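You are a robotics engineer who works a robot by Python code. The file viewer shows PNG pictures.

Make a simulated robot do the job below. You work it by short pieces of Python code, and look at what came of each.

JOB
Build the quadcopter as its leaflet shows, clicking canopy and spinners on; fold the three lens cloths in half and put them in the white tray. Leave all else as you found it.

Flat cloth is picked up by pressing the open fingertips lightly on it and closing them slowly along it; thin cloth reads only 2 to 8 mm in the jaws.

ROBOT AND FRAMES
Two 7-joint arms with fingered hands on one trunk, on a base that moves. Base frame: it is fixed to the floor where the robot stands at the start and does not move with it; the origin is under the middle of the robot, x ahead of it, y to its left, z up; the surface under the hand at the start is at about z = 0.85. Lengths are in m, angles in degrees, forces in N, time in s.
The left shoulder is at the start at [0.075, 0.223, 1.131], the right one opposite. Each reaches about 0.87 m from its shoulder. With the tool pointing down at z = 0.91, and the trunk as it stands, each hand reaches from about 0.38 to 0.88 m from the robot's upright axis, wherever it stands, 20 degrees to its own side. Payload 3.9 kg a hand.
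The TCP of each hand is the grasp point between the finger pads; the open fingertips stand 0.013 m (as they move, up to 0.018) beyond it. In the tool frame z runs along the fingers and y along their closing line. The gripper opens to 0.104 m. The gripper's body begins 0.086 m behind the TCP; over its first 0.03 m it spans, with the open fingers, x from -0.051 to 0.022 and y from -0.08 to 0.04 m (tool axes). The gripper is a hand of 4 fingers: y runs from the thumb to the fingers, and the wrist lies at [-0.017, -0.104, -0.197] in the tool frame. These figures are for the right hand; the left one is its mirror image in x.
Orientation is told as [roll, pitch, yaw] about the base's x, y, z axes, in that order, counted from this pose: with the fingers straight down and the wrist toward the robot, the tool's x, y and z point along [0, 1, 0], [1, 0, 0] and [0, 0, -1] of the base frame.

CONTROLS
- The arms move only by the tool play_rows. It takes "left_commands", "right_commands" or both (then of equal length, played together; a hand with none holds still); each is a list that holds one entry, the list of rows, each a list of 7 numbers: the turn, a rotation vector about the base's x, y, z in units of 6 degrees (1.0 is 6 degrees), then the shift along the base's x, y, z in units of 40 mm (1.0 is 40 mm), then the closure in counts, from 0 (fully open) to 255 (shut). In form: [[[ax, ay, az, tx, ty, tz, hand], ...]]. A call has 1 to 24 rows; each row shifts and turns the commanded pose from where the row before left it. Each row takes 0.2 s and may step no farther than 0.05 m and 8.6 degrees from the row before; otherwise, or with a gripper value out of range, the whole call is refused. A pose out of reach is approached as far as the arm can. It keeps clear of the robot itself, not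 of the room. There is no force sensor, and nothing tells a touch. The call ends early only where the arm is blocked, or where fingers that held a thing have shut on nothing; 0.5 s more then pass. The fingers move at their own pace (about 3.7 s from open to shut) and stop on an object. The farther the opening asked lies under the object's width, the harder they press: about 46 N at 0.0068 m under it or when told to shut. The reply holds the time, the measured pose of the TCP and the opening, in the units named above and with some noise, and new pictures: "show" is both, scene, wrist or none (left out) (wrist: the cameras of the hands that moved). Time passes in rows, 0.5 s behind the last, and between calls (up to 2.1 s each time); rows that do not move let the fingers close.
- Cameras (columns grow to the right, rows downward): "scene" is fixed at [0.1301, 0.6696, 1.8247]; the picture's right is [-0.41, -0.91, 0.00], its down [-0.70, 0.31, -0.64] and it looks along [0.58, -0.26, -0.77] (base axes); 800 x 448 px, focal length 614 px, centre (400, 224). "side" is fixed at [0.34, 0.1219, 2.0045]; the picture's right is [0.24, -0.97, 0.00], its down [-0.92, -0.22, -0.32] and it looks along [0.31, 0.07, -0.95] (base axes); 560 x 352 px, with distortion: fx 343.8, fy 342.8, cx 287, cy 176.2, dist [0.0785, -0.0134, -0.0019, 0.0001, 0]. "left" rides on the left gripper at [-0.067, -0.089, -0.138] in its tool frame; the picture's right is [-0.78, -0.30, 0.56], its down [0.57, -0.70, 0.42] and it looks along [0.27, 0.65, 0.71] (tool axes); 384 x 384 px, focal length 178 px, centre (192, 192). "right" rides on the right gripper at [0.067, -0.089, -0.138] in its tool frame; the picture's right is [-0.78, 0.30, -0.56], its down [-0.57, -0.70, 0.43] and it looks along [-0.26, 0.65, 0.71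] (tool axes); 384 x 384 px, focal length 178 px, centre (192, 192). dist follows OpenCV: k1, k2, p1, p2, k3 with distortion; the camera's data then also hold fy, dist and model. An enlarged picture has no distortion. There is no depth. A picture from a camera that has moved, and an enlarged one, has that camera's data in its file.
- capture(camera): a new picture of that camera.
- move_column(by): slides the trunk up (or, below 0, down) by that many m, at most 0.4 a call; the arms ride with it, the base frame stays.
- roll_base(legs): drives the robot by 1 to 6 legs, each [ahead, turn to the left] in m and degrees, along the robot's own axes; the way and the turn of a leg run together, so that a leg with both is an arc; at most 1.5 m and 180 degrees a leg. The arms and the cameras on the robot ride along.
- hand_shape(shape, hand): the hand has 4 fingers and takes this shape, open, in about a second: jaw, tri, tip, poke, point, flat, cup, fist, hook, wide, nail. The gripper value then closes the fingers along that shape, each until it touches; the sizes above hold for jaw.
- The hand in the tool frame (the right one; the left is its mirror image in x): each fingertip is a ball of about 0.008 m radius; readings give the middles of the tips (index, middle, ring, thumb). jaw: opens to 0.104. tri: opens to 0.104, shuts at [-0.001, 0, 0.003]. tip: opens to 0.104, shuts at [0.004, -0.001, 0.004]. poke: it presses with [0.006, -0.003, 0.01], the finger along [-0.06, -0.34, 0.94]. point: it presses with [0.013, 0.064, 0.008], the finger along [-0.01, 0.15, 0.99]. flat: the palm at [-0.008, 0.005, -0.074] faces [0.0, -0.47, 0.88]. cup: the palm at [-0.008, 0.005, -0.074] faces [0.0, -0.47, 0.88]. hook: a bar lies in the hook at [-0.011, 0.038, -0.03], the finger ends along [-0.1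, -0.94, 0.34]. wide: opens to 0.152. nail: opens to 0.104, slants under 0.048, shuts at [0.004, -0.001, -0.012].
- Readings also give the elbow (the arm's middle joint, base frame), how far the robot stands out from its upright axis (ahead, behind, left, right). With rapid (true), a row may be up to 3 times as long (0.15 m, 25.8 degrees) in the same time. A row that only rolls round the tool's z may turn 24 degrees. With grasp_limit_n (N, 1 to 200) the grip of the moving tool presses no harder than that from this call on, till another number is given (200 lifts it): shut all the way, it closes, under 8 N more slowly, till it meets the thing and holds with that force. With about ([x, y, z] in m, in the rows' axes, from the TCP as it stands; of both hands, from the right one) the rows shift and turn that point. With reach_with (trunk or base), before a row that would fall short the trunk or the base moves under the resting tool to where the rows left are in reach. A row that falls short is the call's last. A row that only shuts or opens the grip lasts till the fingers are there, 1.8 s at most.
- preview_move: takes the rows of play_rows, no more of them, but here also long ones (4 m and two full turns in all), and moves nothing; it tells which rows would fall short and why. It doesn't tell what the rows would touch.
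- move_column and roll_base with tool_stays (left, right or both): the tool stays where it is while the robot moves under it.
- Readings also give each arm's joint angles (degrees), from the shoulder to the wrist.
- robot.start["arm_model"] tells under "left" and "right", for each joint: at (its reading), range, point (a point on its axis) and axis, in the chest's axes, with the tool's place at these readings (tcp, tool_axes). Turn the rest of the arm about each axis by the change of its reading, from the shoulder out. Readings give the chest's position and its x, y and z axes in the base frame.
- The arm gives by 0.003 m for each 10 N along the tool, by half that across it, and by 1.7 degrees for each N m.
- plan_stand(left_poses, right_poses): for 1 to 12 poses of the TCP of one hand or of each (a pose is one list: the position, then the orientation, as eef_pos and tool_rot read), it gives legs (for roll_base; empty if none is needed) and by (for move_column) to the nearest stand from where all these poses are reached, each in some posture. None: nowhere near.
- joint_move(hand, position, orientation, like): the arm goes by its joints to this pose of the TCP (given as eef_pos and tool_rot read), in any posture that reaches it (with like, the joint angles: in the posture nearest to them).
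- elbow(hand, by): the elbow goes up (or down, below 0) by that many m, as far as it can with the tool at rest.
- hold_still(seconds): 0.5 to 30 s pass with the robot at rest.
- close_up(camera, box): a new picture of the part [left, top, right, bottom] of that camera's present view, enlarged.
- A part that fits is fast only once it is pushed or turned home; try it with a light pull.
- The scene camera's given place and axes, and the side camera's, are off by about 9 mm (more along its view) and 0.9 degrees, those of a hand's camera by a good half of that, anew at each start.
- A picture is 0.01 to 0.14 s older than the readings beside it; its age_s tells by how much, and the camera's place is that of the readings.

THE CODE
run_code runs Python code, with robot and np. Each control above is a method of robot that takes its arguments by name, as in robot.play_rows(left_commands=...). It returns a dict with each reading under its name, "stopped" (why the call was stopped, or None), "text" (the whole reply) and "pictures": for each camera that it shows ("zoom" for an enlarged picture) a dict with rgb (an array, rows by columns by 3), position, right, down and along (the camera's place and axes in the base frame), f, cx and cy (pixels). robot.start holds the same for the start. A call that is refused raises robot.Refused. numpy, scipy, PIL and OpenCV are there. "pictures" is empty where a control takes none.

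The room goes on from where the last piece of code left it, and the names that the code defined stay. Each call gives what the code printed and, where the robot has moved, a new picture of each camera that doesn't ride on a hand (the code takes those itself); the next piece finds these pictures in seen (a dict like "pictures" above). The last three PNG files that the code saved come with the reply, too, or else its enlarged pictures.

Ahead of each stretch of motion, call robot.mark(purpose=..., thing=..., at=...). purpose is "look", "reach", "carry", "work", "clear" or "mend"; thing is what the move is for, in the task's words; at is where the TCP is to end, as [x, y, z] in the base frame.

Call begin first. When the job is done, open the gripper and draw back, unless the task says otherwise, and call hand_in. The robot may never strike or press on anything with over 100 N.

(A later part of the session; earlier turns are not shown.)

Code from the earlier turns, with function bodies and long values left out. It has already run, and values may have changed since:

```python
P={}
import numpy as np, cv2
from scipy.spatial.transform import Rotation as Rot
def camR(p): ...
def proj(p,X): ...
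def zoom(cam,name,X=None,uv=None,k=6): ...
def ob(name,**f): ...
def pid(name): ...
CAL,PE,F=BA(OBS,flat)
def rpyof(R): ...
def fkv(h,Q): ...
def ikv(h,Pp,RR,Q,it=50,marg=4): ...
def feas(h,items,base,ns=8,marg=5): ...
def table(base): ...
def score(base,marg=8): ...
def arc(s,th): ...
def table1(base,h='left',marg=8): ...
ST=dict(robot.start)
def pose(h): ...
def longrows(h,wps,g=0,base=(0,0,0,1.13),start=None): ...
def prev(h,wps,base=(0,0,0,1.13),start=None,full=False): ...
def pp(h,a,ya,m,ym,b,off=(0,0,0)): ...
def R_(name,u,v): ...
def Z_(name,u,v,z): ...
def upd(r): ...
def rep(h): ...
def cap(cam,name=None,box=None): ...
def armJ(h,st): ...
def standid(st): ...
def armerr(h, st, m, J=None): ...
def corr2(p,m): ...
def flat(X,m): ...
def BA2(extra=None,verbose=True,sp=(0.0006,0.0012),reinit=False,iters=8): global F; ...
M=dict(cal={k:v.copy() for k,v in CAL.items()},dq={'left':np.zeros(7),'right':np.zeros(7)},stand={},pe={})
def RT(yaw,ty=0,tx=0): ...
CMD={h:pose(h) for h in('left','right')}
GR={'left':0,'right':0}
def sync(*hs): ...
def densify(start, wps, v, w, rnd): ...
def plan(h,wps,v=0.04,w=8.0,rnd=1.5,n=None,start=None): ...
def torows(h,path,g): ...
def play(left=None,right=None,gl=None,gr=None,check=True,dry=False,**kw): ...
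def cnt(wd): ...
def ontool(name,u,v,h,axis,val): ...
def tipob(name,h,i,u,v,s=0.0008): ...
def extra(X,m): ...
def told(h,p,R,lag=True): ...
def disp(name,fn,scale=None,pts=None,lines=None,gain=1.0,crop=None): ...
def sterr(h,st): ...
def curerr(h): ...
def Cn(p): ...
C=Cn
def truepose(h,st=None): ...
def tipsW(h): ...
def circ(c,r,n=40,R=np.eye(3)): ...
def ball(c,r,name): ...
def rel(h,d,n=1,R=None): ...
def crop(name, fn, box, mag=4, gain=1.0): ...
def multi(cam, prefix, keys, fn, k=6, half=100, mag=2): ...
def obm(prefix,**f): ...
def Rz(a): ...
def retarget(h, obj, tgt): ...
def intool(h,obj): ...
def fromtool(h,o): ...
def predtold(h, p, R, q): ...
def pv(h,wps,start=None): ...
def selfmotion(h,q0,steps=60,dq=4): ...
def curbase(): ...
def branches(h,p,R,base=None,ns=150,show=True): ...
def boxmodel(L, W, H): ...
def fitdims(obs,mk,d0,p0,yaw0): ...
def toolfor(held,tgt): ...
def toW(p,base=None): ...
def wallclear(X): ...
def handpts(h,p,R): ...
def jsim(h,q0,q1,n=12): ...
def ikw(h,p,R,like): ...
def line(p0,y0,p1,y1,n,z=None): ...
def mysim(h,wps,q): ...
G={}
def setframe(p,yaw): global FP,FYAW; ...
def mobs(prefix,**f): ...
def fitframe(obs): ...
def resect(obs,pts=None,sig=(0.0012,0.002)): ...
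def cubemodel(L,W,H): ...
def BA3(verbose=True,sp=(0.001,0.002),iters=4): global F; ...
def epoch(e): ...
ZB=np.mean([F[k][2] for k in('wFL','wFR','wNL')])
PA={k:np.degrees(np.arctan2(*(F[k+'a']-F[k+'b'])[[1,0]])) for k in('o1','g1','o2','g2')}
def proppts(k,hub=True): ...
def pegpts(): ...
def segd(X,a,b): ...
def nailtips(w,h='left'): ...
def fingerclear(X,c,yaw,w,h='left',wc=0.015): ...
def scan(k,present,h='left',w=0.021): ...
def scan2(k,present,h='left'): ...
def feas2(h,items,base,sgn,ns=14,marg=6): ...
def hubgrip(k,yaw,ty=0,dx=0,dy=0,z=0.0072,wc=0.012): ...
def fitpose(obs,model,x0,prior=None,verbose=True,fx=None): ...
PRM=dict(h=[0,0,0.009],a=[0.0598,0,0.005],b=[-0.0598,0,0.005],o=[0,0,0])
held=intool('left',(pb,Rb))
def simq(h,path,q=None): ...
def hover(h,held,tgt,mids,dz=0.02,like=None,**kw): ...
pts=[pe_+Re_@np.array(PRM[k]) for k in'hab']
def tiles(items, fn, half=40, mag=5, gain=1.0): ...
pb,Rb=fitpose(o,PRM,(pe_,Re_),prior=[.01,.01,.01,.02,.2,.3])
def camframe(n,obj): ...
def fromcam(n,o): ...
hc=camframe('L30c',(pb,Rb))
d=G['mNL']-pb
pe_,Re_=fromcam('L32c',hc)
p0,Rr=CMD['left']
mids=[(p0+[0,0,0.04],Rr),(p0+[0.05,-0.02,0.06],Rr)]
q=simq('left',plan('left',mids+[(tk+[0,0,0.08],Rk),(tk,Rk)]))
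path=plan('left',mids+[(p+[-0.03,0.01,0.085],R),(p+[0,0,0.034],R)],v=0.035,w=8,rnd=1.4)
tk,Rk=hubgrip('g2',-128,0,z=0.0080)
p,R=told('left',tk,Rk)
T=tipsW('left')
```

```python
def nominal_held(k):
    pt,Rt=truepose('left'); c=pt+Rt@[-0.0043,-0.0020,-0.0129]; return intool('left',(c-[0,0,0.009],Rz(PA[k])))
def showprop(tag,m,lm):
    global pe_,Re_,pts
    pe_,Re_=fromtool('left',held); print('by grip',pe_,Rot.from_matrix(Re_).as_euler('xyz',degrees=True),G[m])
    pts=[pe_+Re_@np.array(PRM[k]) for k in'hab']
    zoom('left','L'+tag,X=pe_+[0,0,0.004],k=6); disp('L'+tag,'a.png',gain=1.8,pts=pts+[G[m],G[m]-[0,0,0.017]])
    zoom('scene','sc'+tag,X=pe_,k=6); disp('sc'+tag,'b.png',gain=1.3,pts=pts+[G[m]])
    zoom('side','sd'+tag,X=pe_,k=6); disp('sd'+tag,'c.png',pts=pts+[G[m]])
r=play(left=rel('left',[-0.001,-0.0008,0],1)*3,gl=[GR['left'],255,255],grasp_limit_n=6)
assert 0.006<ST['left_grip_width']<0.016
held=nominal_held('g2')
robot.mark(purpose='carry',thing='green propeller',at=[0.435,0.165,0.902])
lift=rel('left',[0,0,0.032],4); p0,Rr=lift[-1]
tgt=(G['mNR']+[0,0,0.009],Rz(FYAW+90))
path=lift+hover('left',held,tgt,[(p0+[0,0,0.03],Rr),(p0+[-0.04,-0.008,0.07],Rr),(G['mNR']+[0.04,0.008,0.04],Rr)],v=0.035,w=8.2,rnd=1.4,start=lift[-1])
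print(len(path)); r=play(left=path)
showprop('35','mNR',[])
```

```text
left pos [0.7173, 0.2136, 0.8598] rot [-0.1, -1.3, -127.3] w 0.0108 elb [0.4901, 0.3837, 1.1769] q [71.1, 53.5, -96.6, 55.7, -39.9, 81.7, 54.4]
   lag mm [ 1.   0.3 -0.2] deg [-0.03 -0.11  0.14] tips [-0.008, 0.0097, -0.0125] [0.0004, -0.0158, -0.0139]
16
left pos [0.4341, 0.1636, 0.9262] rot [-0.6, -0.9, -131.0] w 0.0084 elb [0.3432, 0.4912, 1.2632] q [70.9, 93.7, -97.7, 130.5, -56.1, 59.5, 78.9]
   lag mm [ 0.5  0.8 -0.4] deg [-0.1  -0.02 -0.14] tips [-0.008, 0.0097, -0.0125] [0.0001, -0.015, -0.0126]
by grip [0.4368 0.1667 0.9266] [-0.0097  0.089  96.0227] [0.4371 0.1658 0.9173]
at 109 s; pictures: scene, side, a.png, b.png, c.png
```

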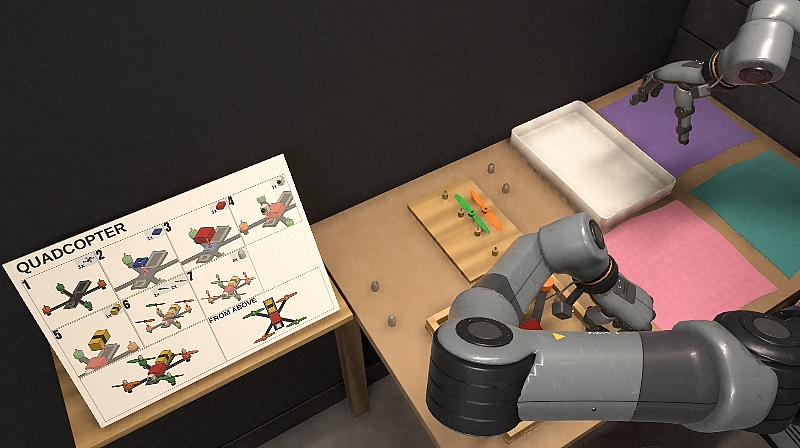

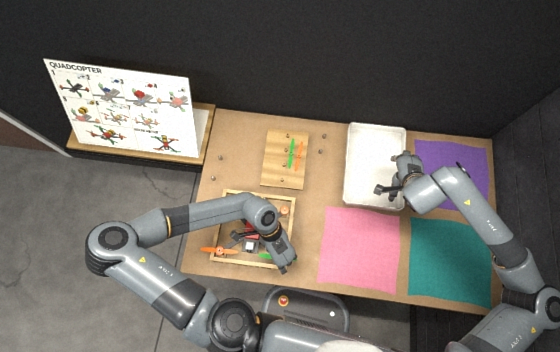

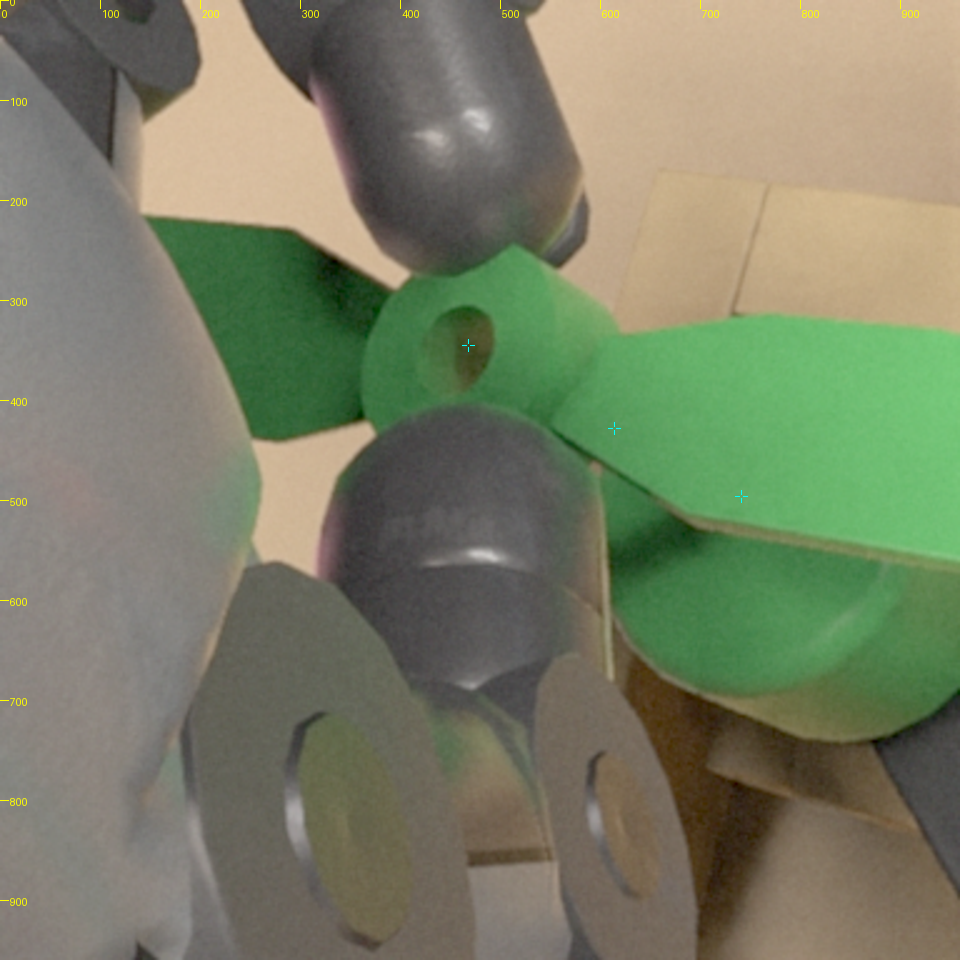

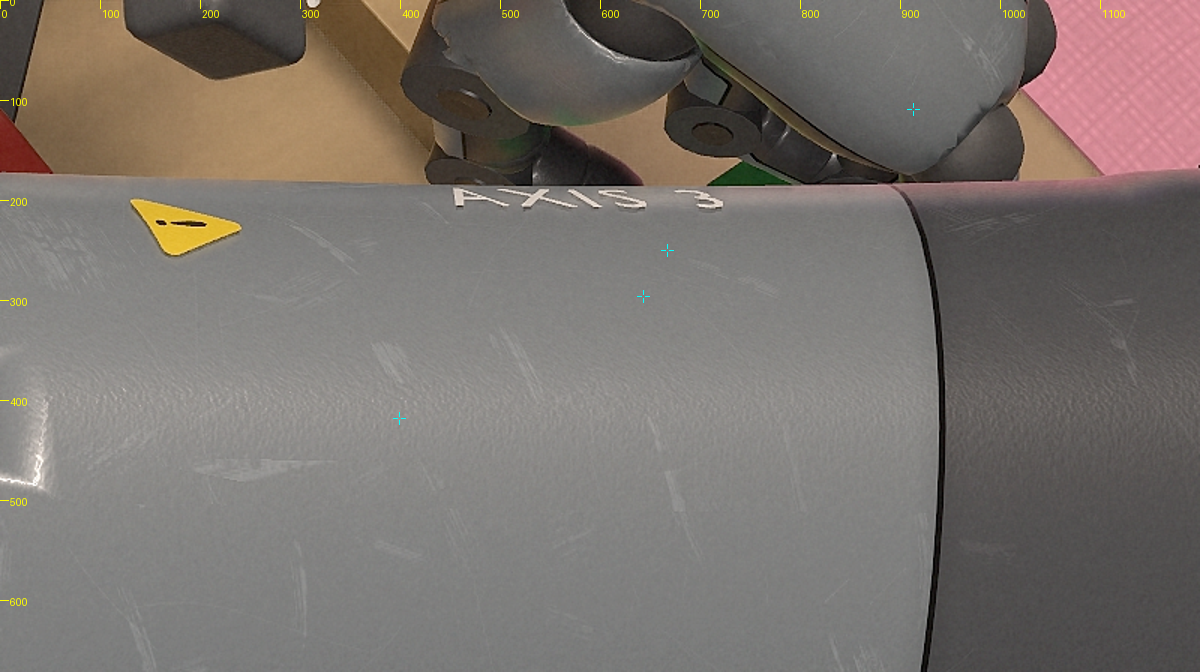

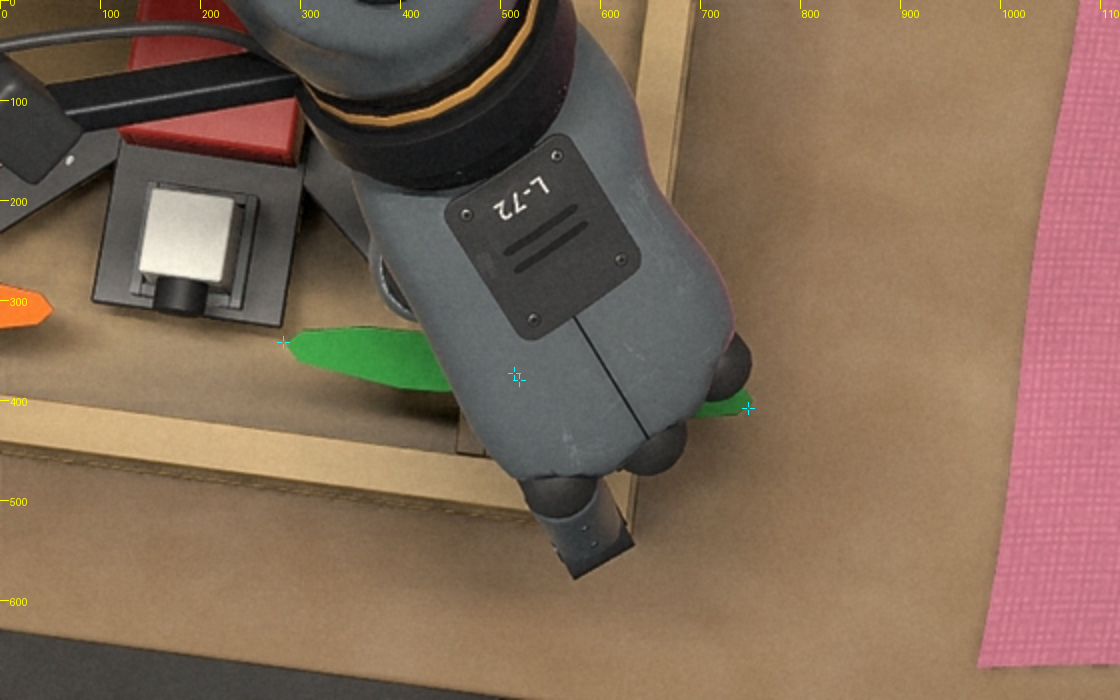

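```python
def proptiles(tag,lms,fixed=('sd',)):
    zoom('left','L'+tag+'t',X=pts[1],k=6); P['L'+tag+'t']['scale']=2.5
    it=[]
    for f in fixed: it+=[(f+tag,'a'+f,pts[1]),(f+tag,'b'+f,pts[2])]
    tiles(it+[('L'+tag+'t','aL',pts[1]),('L'+tag,'hL',pts[0])],'a.png',half=66,mag=3,gain=1.5)
    vis=[k for k in lms if (np.abs(proj(C(cap('left')),F[k])-192)<190).all()]
    multi('left','L'+tag+'m',vis[:6],'b.png',half=90,mag=2)
proptiles('35',['pNR2','sNR2','pNL2','sNL2','mNL2','bNR2','mFR2','sFR2'])
```

```text
at 109 s; pictures: a.png, b.png
```

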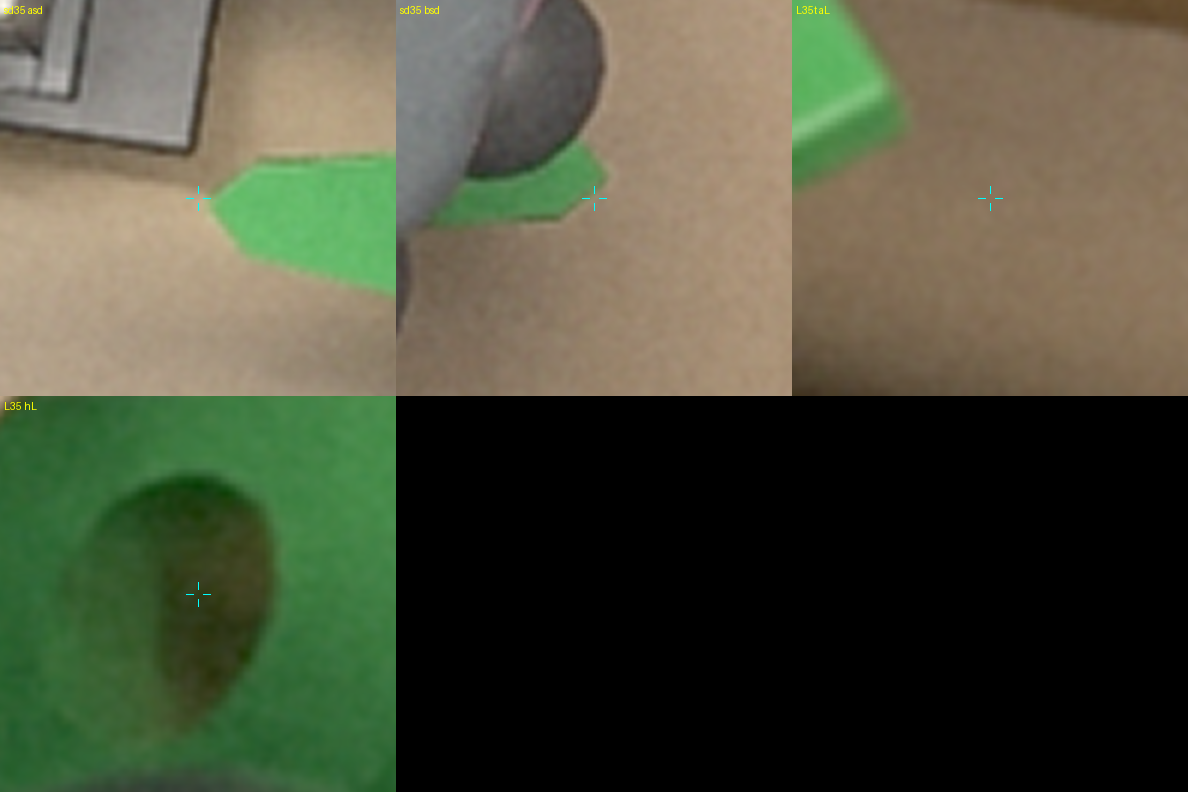

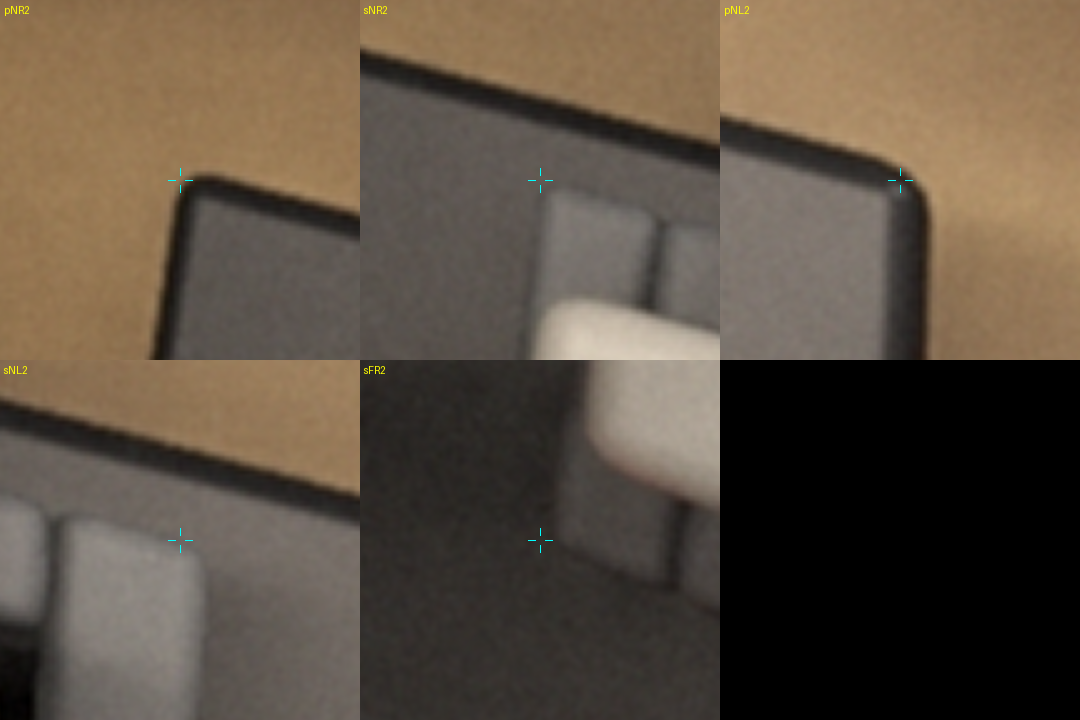

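```python
def fitprop(tag,m,**f):
    global pb,Rb,hc
    o=[(n,k[0],u,v) for n,k,u,v in mobs('t',**f)]
    pb,Rb=fitpose(o,PRM,(pe_,Re_),prior=[.003,.003,.003,.02,.2,.3]); hc=camframe('L'+tag,(pb,Rb)); print('to shaft mm',(G[m]-pb)*1000,'tips',(tipsW('left')[[0,3]]-pb)@Rb)
def thread(tag,m,eng=0.003):
    global pe_,Re_
    ax=Rb[:,2]; dR=Rot.from_rotvec(np.cross(ax,[0,0,1])).as_matrix()
    p,R=retarget('left',(pb,Rb),(np.array([G[m][0],G[m][1],pb[2]]),dR@Rb)); dz=pb[2]-G[m][2]
    zs=[dz-0.005,dz-0.002,dz,dz+eng/2,dz+eng]
    r=play(left=[(p+[0,0,-max(z,0)],R) for z in zs])
    zoom('left','L'+tag,X=G[m]+[0,0,0.002],k=6); pe_,Re_=fromcam('L'+tag,hc); print(pe_,(G[m]-pe_)*1000)
    disp('L'+tag,'a.png',gain=1.8,pts=[pe_+Re_@PRM['h'],G[m],G[m]-[0,0,0.017]])
obm('L35m',pNR2=(185,177),sNR2=(549,186),pNL2=(915,172),sNL2=(203,548),sFR2=(552,545)); BA3(verbose=False); print(M['pe'][pid('L35')])
fitprop('35','mNR',asd=(206,203),bsd=(610,176),aL=(893,88),hL=(161,606))
thread('36','mNR')
```

```text
[-0.     -0.0003 -0.0004  0.0001 -0.0003 -0.0005]
pos [0.4374 0.166  0.9261] rpy [-0.72 -2.85 97.33] sd mm [0.17 0.24 0.29] deg [1.07 0.37 0.12] res mm [ 0.05  0.37 -0.37  0.44  0.01 -0.   -0.06  0.07]
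to shaft mm [-0.3554 -0.1786 -8.7786] tips [[-0.004   0.0117  0.009 ]
 [ 0.0061 -0.0122  0.0083]]
left pos [0.4341, 0.1633, 0.9142] rot [1.1, -3.0, -131.0] w 0.0084 elb [0.3411, 0.492, 1.2581] q [68.3, 93.6, -98.2, 129.4, -54.5, 57.5, 74.1]
   lag mm [ 0.9  0.8 -0.8] deg [ 0.12 -0.28 -0.08] tips [-0.008, 0.0097, -0.0125] [0.0001, -0.015, -0.0126]
[0.4373 0.1658 0.914 ] [-0.2202  0.0214  3.2958]
at 111 s; pictures: scene, side, a.png
```

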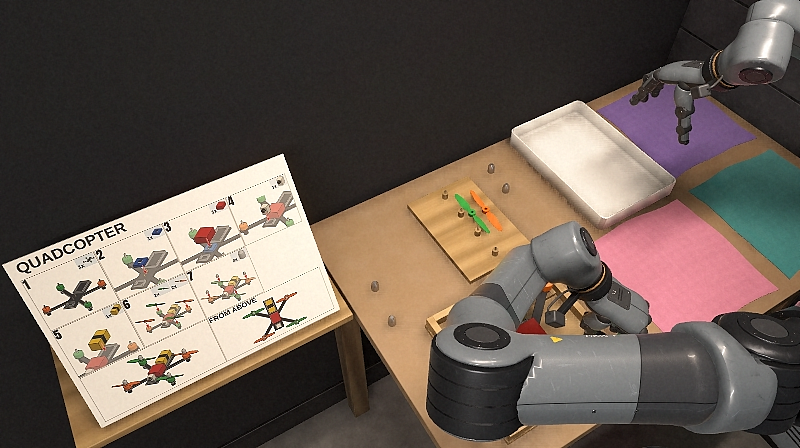

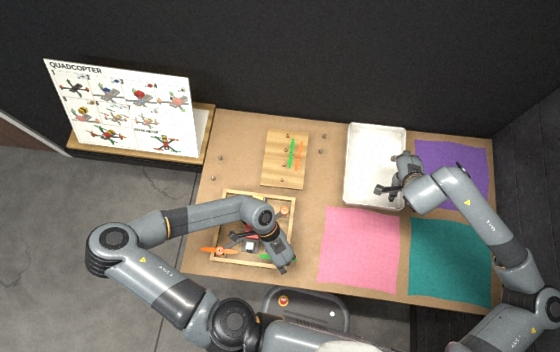

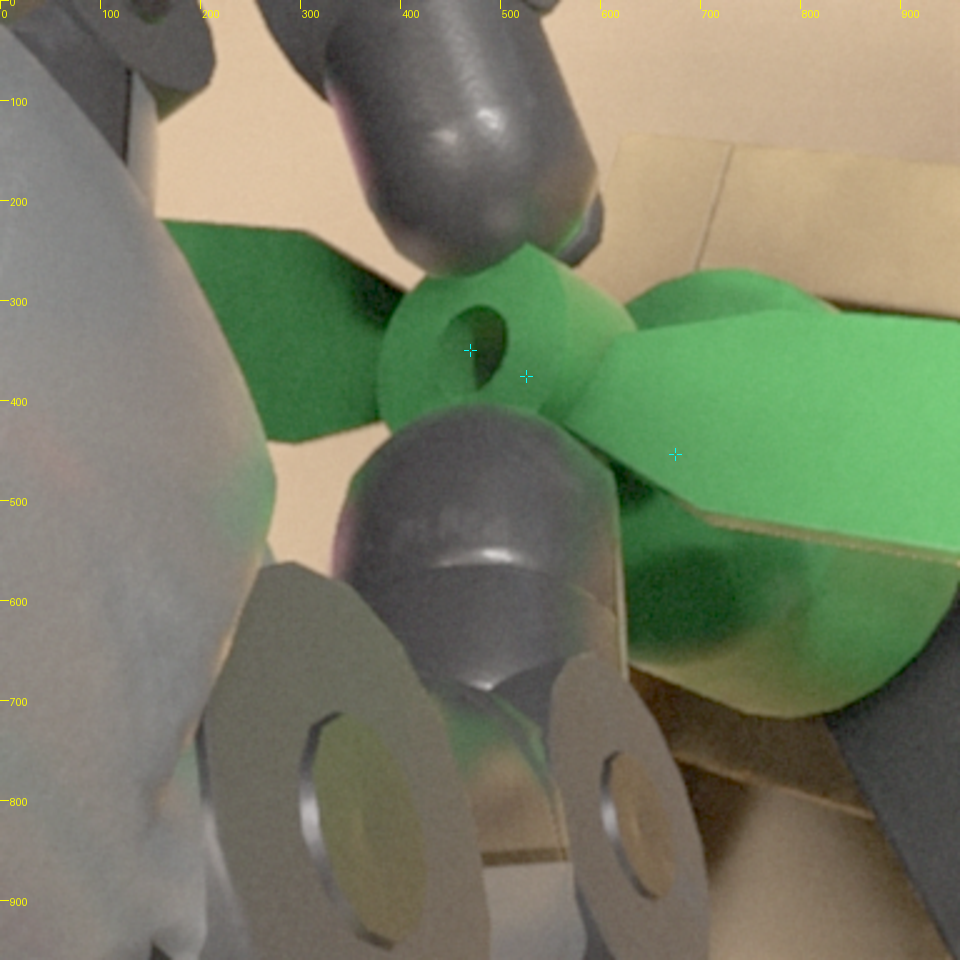

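```python
print('true tips at 21.6 mm',ontool('L34',503,266,'left',2,-0.0125),ontool('L34',535,613,'left',2,-0.0128),'at 20.8',ontool('L28',456,261,'left',2,-0.0125),ontool('L28',485,604,'left',2,-0.0128))
def seat_and_release(tag,m,name,w=0.020):
    global pe_,Re_
    d=G[m]-pe_
    r=play(left=rel('left',[d[0]*0.6,d[1]*0.6,0.9016-pe_[2]],4))
    zoom('left','L'+tag,X=G[m]-[0,0,0.008],k=6); pe_,Re_=fromcam('L'+tag,hc); print(pe_)
    disp('L'+tag,'b.png',gain=1.8,pts=[pe_+Re_@PRM['h'],G[m]])
    assert ST['left_eef_pos'][2]-CMD['left'][0][2]<0.0012
    robot.mark(purpose='clear',thing=name,at=[float(G[m][0]),float(G[m][1]),0.94])
    r=play(left=rel('left',[0,0,0],1),gl=cnt(w))
def gotohub(tag,k,name,yaw,ty=0,dx=0,dy=0,via=()):
    global tk,Rk
    tk,Rk=hubgrip(k,yaw,ty,dx,dy)
    p0,Rr=CMD['left']; mids=[(p0+[0,0,0.04],Rr)]+list(via)
    q=simq('left',plan('left',mids+[(tk+[0,0,0.08],Rk),(tk,Rk)])); p,R=predtold('left',tk,Rk,q)
    robot.mark(purpose='reach',thing=name,at=list(map(float,tk.round(3))))
    path=plan('left',mids+[(p+[-0.03,0.0,0.085],R),(p+[0,0,0.034],R)],v=0.035,w=8,rnd=1.4); t=pv('left',path[::2]+[(p,R)]); print(len(path),t); assert t.startswith('every')
    r=play(left=path); T=tipsW('left')
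    zoom('left','L'+tag,X=F[k]+[0,0,0.012],k=3.2); disp('L'+tag,'a.png',gain=1.2,pts=[F[j] for j in(k,'o2','pg1','pg2','pg3')],lines=[ball(T[0],0.007,'L'+tag),ball(T[3],0.008,'L'+tag)])
seat_and_release('37','mNR','green propeller',0.0205)
gotohub('38','g1','green propeller',-43,0,0,-0.0015,via=[([0.52,0.178,0.965],RT(-110))])
zoom('scene','sc38',X=G['mNR'],k=6); disp('sc38','c.png',pts=[G['mNR']])
```

```text
true tips at 21.6 mm [-0.0085  0.0171 -0.0125] [ 0.0002 -0.0177 -0.0128] at 20.8 [-0.0083  0.0161 -0.0125] [ 0.0006 -0.0181 -0.0128]
left pos [0.4343, 0.1634, 0.9023] rot [1.2, -3.1, -130.9] w 0.0084 elb [0.347, 0.4912, 1.256] q [70.6, 92.5, -102.5, 128.5, -54.4, 55.7, 72.8]
   lag mm [ 1.2  0.9 -0.3] deg [-0.02 -0.29  0.03] tips [-0.008, 0.0097, -0.0125] [0.0001, -0.015, -0.0126]
[0.4373 0.1663 0.902 ]
left pos [0.434, 0.1633, 0.9024] rot [1.2, -3.1, -130.9] w 0.0208 elb [0.347, 0.4912, 1.256] q [70.5, 92.5, -102.4, 128.6, -54.5, 55.7, 72.8]
   lag mm [ 0.9  0.8 -0.2] deg [-0.02 -0.29  0.03] tips [-0.0088, 0.0182, -0.0111] [0.0003, -0.02, -0.0128]
16 every row is in reach
left pos [0.8047, 0.2199, 0.8906] rot [-1.3, 0.3, -42.4] w 0.0208 elb [0.453, 0.429, 1.226] q [77.1, 67.8, -102.6, 76.1, -43.5, 29.2, 133.2]
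   lag mm [ 0.7  1.1 -0. ] deg [ 0.18  0.06 -0.14] tips [-0.0088, 0.0182, -0.0111] [-0.0012, -0.0191, -0.0132]
at 117 s; pictures: scene, side, b.png, a.png, c.png
```

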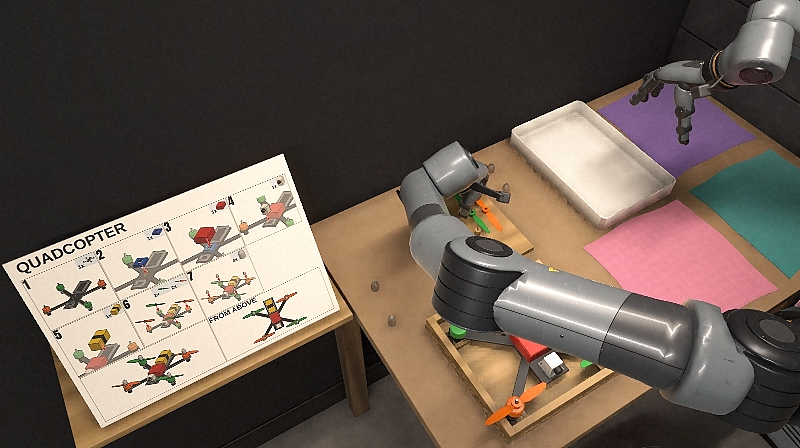

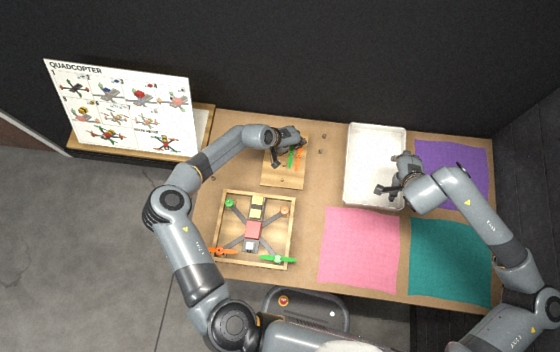

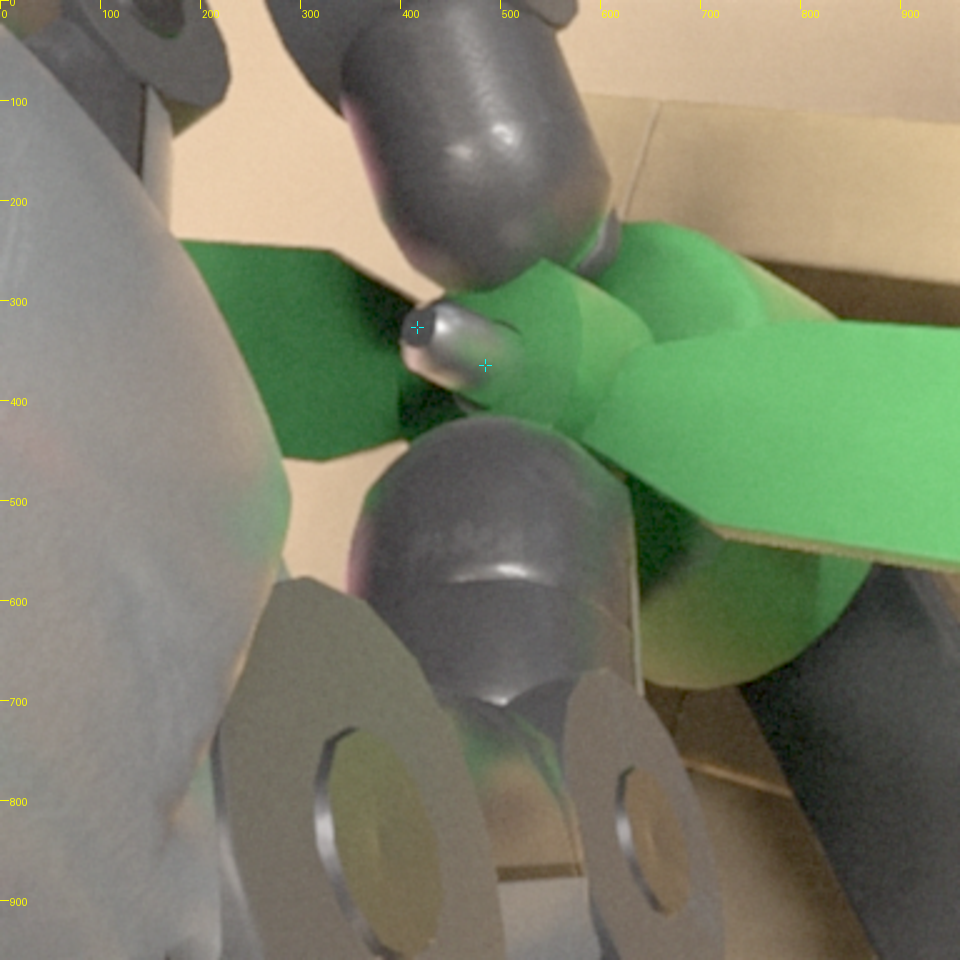

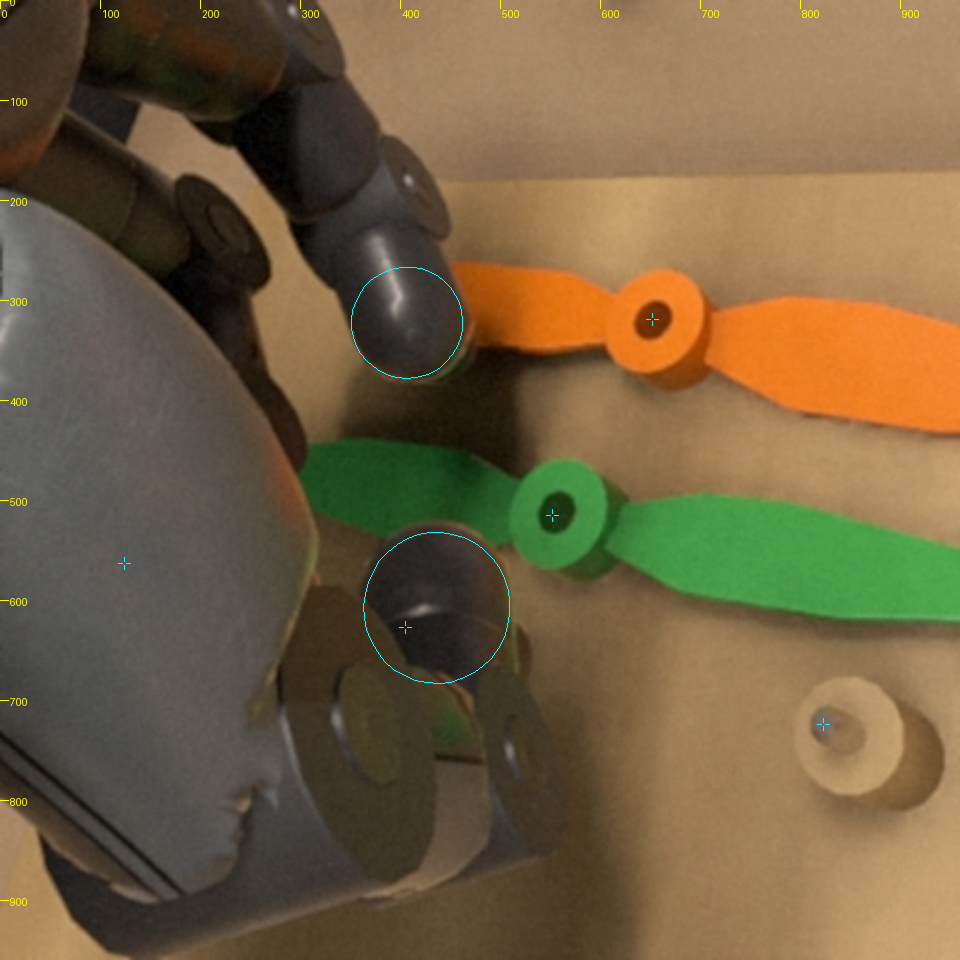

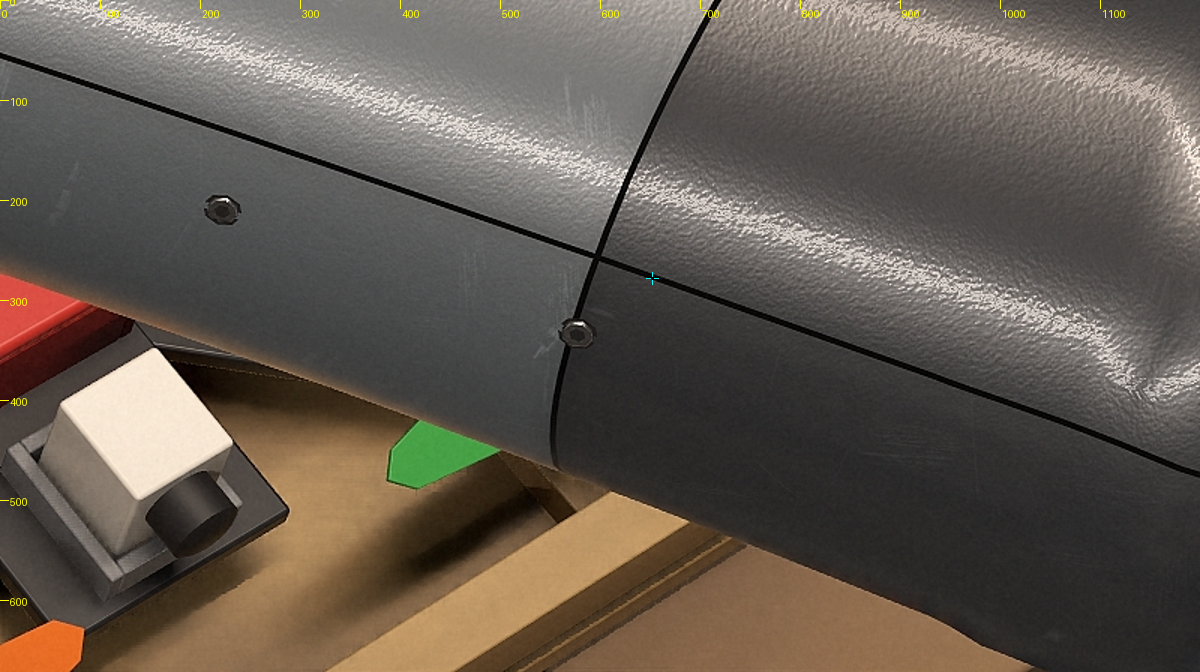

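```python
ob('L38',g1=(557,512),o2=(654,319))
BA3(verbose=False)
print(F['g1'],F['o2'],PA)
tk,Rk=hubgrip('g1',-43,0,0,-0.0015,z=0.0080)
p,R=told('left',tk,Rk); print(tk,p,CMD['left'][0],rpyof(R))
```

```text
[0.8066 0.212  0.8702] [0.8022 0.1826 0.8701] {'o1': np.float64(-1.4279004851464454), 'g1': np.float64(6.965770627254282), 'o2': np.float64(2.0136797841791068), 'g2': np.float64(99.604649880134)}
[0.8088 0.2155 0.8566] [0.8037 0.217  0.8571] [0.804  0.2188 0.8906] [ -1.392    0.1263 -42.3085]
at 117 s; pictures: none, as the robot has not moved
```

```python
robot.mark(purpose='reach',thing='green propeller',at=list(map(float,tk.round(3))))
pp=p+[-0.0006,-0.0003,0]
r=play(left=plan('left',[(pp+[0,0,.026],R),(pp,R)],v=.009,rnd=.8))
T=tipsW('left'); print(T[[0,3]]-F['g1'], (T[0]+T[3])/2-F['g1'], T[[0,3],2]-ZB)
zoom('left','L39',X=F['g1'],k=5); disp('L39','a.png',gain=1.4,pts=[F['g1'],F['o2']],lines=[ball(T[0],0.007,'L39'),ball(T[3],0.008,'L39')])
```

```text
left pos [0.8045, 0.2171, 0.86] rot [-1.3, 0.0, -42.3] w 0.0213 elb [0.458, 0.4248, 1.207] q [73.1, 65.1, -101.5, 73.7, -42.3, 26.8, 130.4]
   lag mm [1.4 0.4 2.9] deg [-0.02 -0.16  0.01] tips [-0.0091, 0.0173, -0.0122] [-0.0012, -0.0191, -0.0132]
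[[ 0.0085 -0.0163  0.0014]
 [-0.0127  0.0143  0.0024]] [-0.0021 -0.001   0.0019] [0.0105 0.0114]
at 118 s; pictures: scene, side, a.png
```

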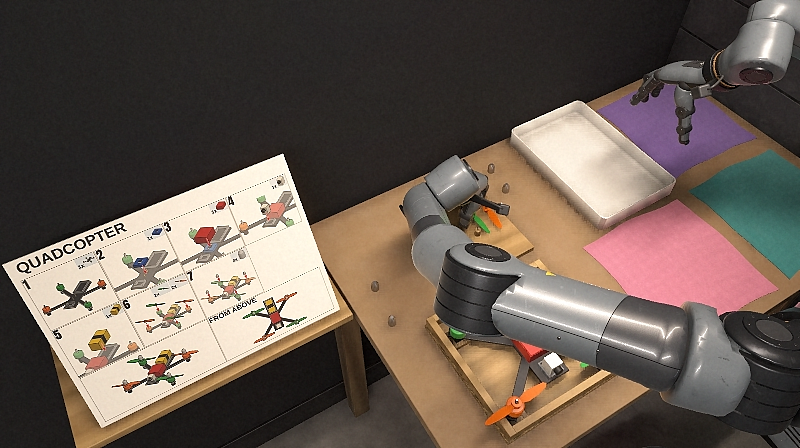

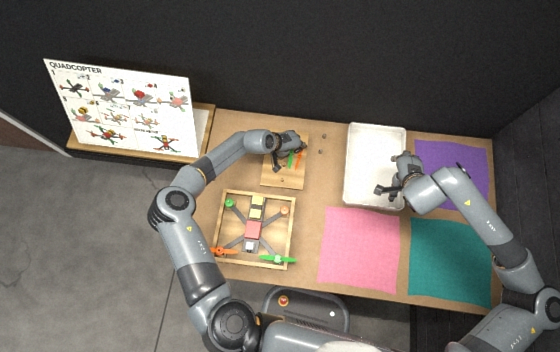

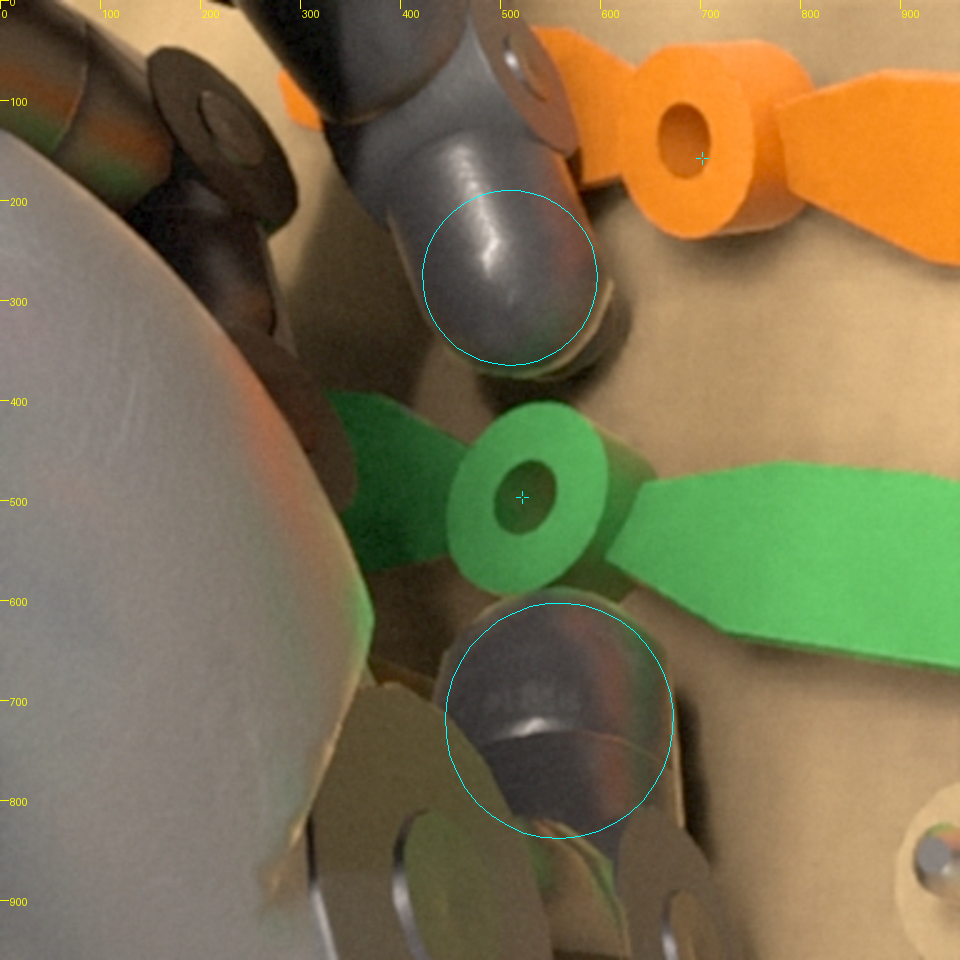

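```python
T=tipsW('left'); print(T, T[:,2]-ZB); print({k:F[k] for k in('pg1','pg2','pg3','pg4','g1','o2')})
zoom('scene','sc39',X=F['g1'],k=6); disp('sc39','b.png',gain=1.5,pts=[F['g1'],F['o2']]+list(T))
zoom('side','sd39',X=F['g1'],k=6); disp('sd39','c.png',gain=1.3,pts=[F['g1'],F['o2']]+list(T))
zoom('left','L39w',X=F['g1']+[0.01,-0.01,0.01],k=2.5); disp('L39w','a.png',gain=1.5,pts=[F[k] for k in('pg1','pg2','pg3','pg4','g1','o2')]+list(T))
```

```text
[[0.8151 0.1957 0.8716]
 [0.8145 0.2242 0.905 ]
 [0.8238 0.2408 0.9138]
 [0.7939 0.2263 0.8725]] [0.0105 0.0439 0.0527 0.0114]
{'pg1': array([0.8684, 0.2397, 0.8828]), 'pg2': array([0.8129, 0.2326, 0.8834]), 'pg3': array([0.7572, 0.2257, 0.8835]), 'pg4': array([0.7016, 0.2185, 0.8831]), 'g1': array([0.8066, 0.212 , 0.8702]), 'o2': array([0.8022, 0.1826, 0.8701])}
at 118 s; pictures: b.png, c.png, a.png
```

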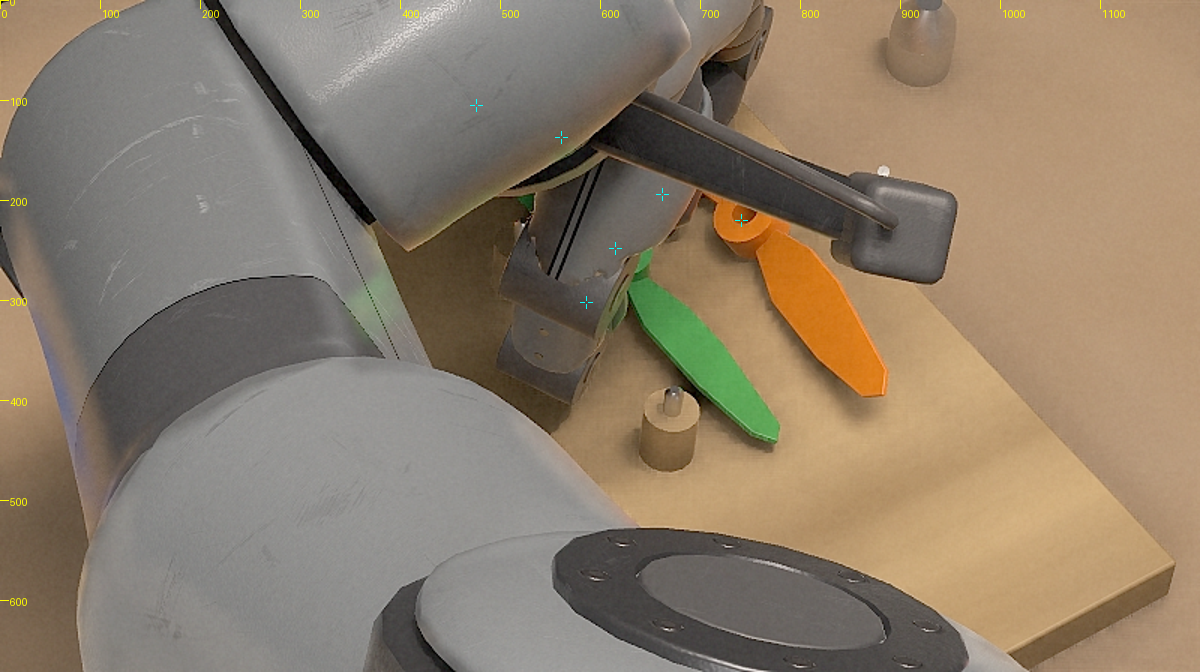

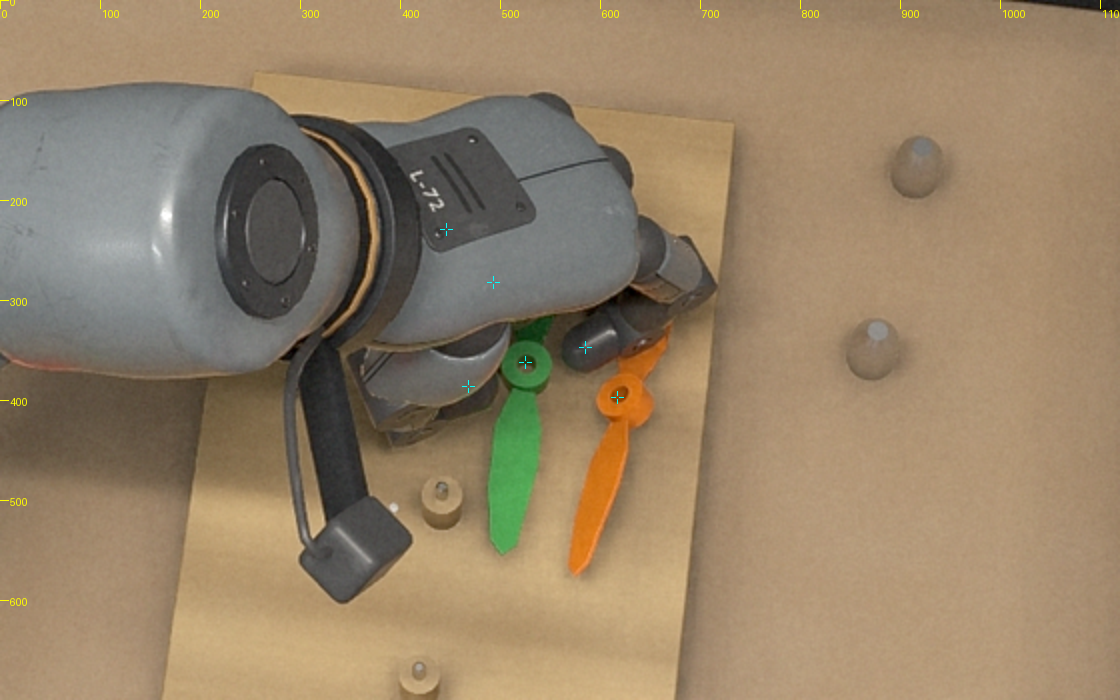

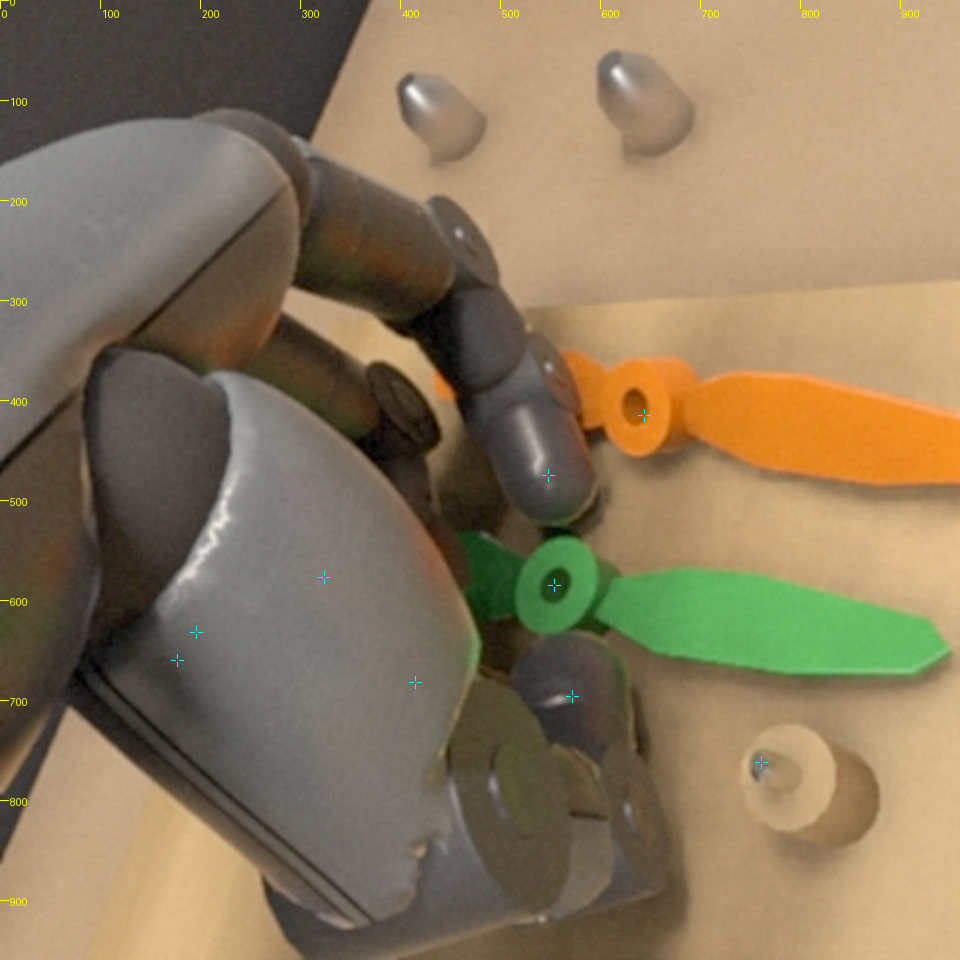

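```python
p0,R0=CMD['left']
r=play(left=[(p0+[0,0.0003,0.004],R0),(p0+[0,0.0003,0.004],R0),(p0+[0,0.0006,0.0012],R0)],gl=[GR['left'],cnt(0.015),cnt(0.015)])
T=tipsW('left'); print(T[[0,3]]-F['g1'], (T[0]+T[3])/2-F['g1'], T[[0,3],2]-ZB)
zoom('left','L40',X=F['g1'],k=5); disp('L40','a.png',gain=1.4,pts=[F['g1'],F['o2']],lines=[ball(T[0],0.007,'L40'),ball(T[3],0.008,'L40')])
zoom('side','sd40',X=F['g1'],k=6); disp('sd40','c.png',gain=1.3,pts=[F['g1'],F['o2']])
```

```text
left pos [0.8043, 0.2177, 0.8585] rot [-1.3, 0.3, -42.4] w 0.0138 elb [0.458, 0.4248, 1.207] q [73.2, 65.1, -101.8, 73.7, -42.4, 26.8, 130.6]
   lag mm [1.2 0.4 0.2] deg [ -1.13   0.77 -42.39] tips [-0.0086, 0.0144, -0.0113] [-0.0009, -0.0149, -0.0131]
[[-0.0052 -0.0123 -0.0008]
 [ 0.0002  0.0175  0.0009]] [-0.0025  0.0026  0.    ] [0.0082 0.01  ]
at 120 s; pictures: scene, side, a.png, c.png
```

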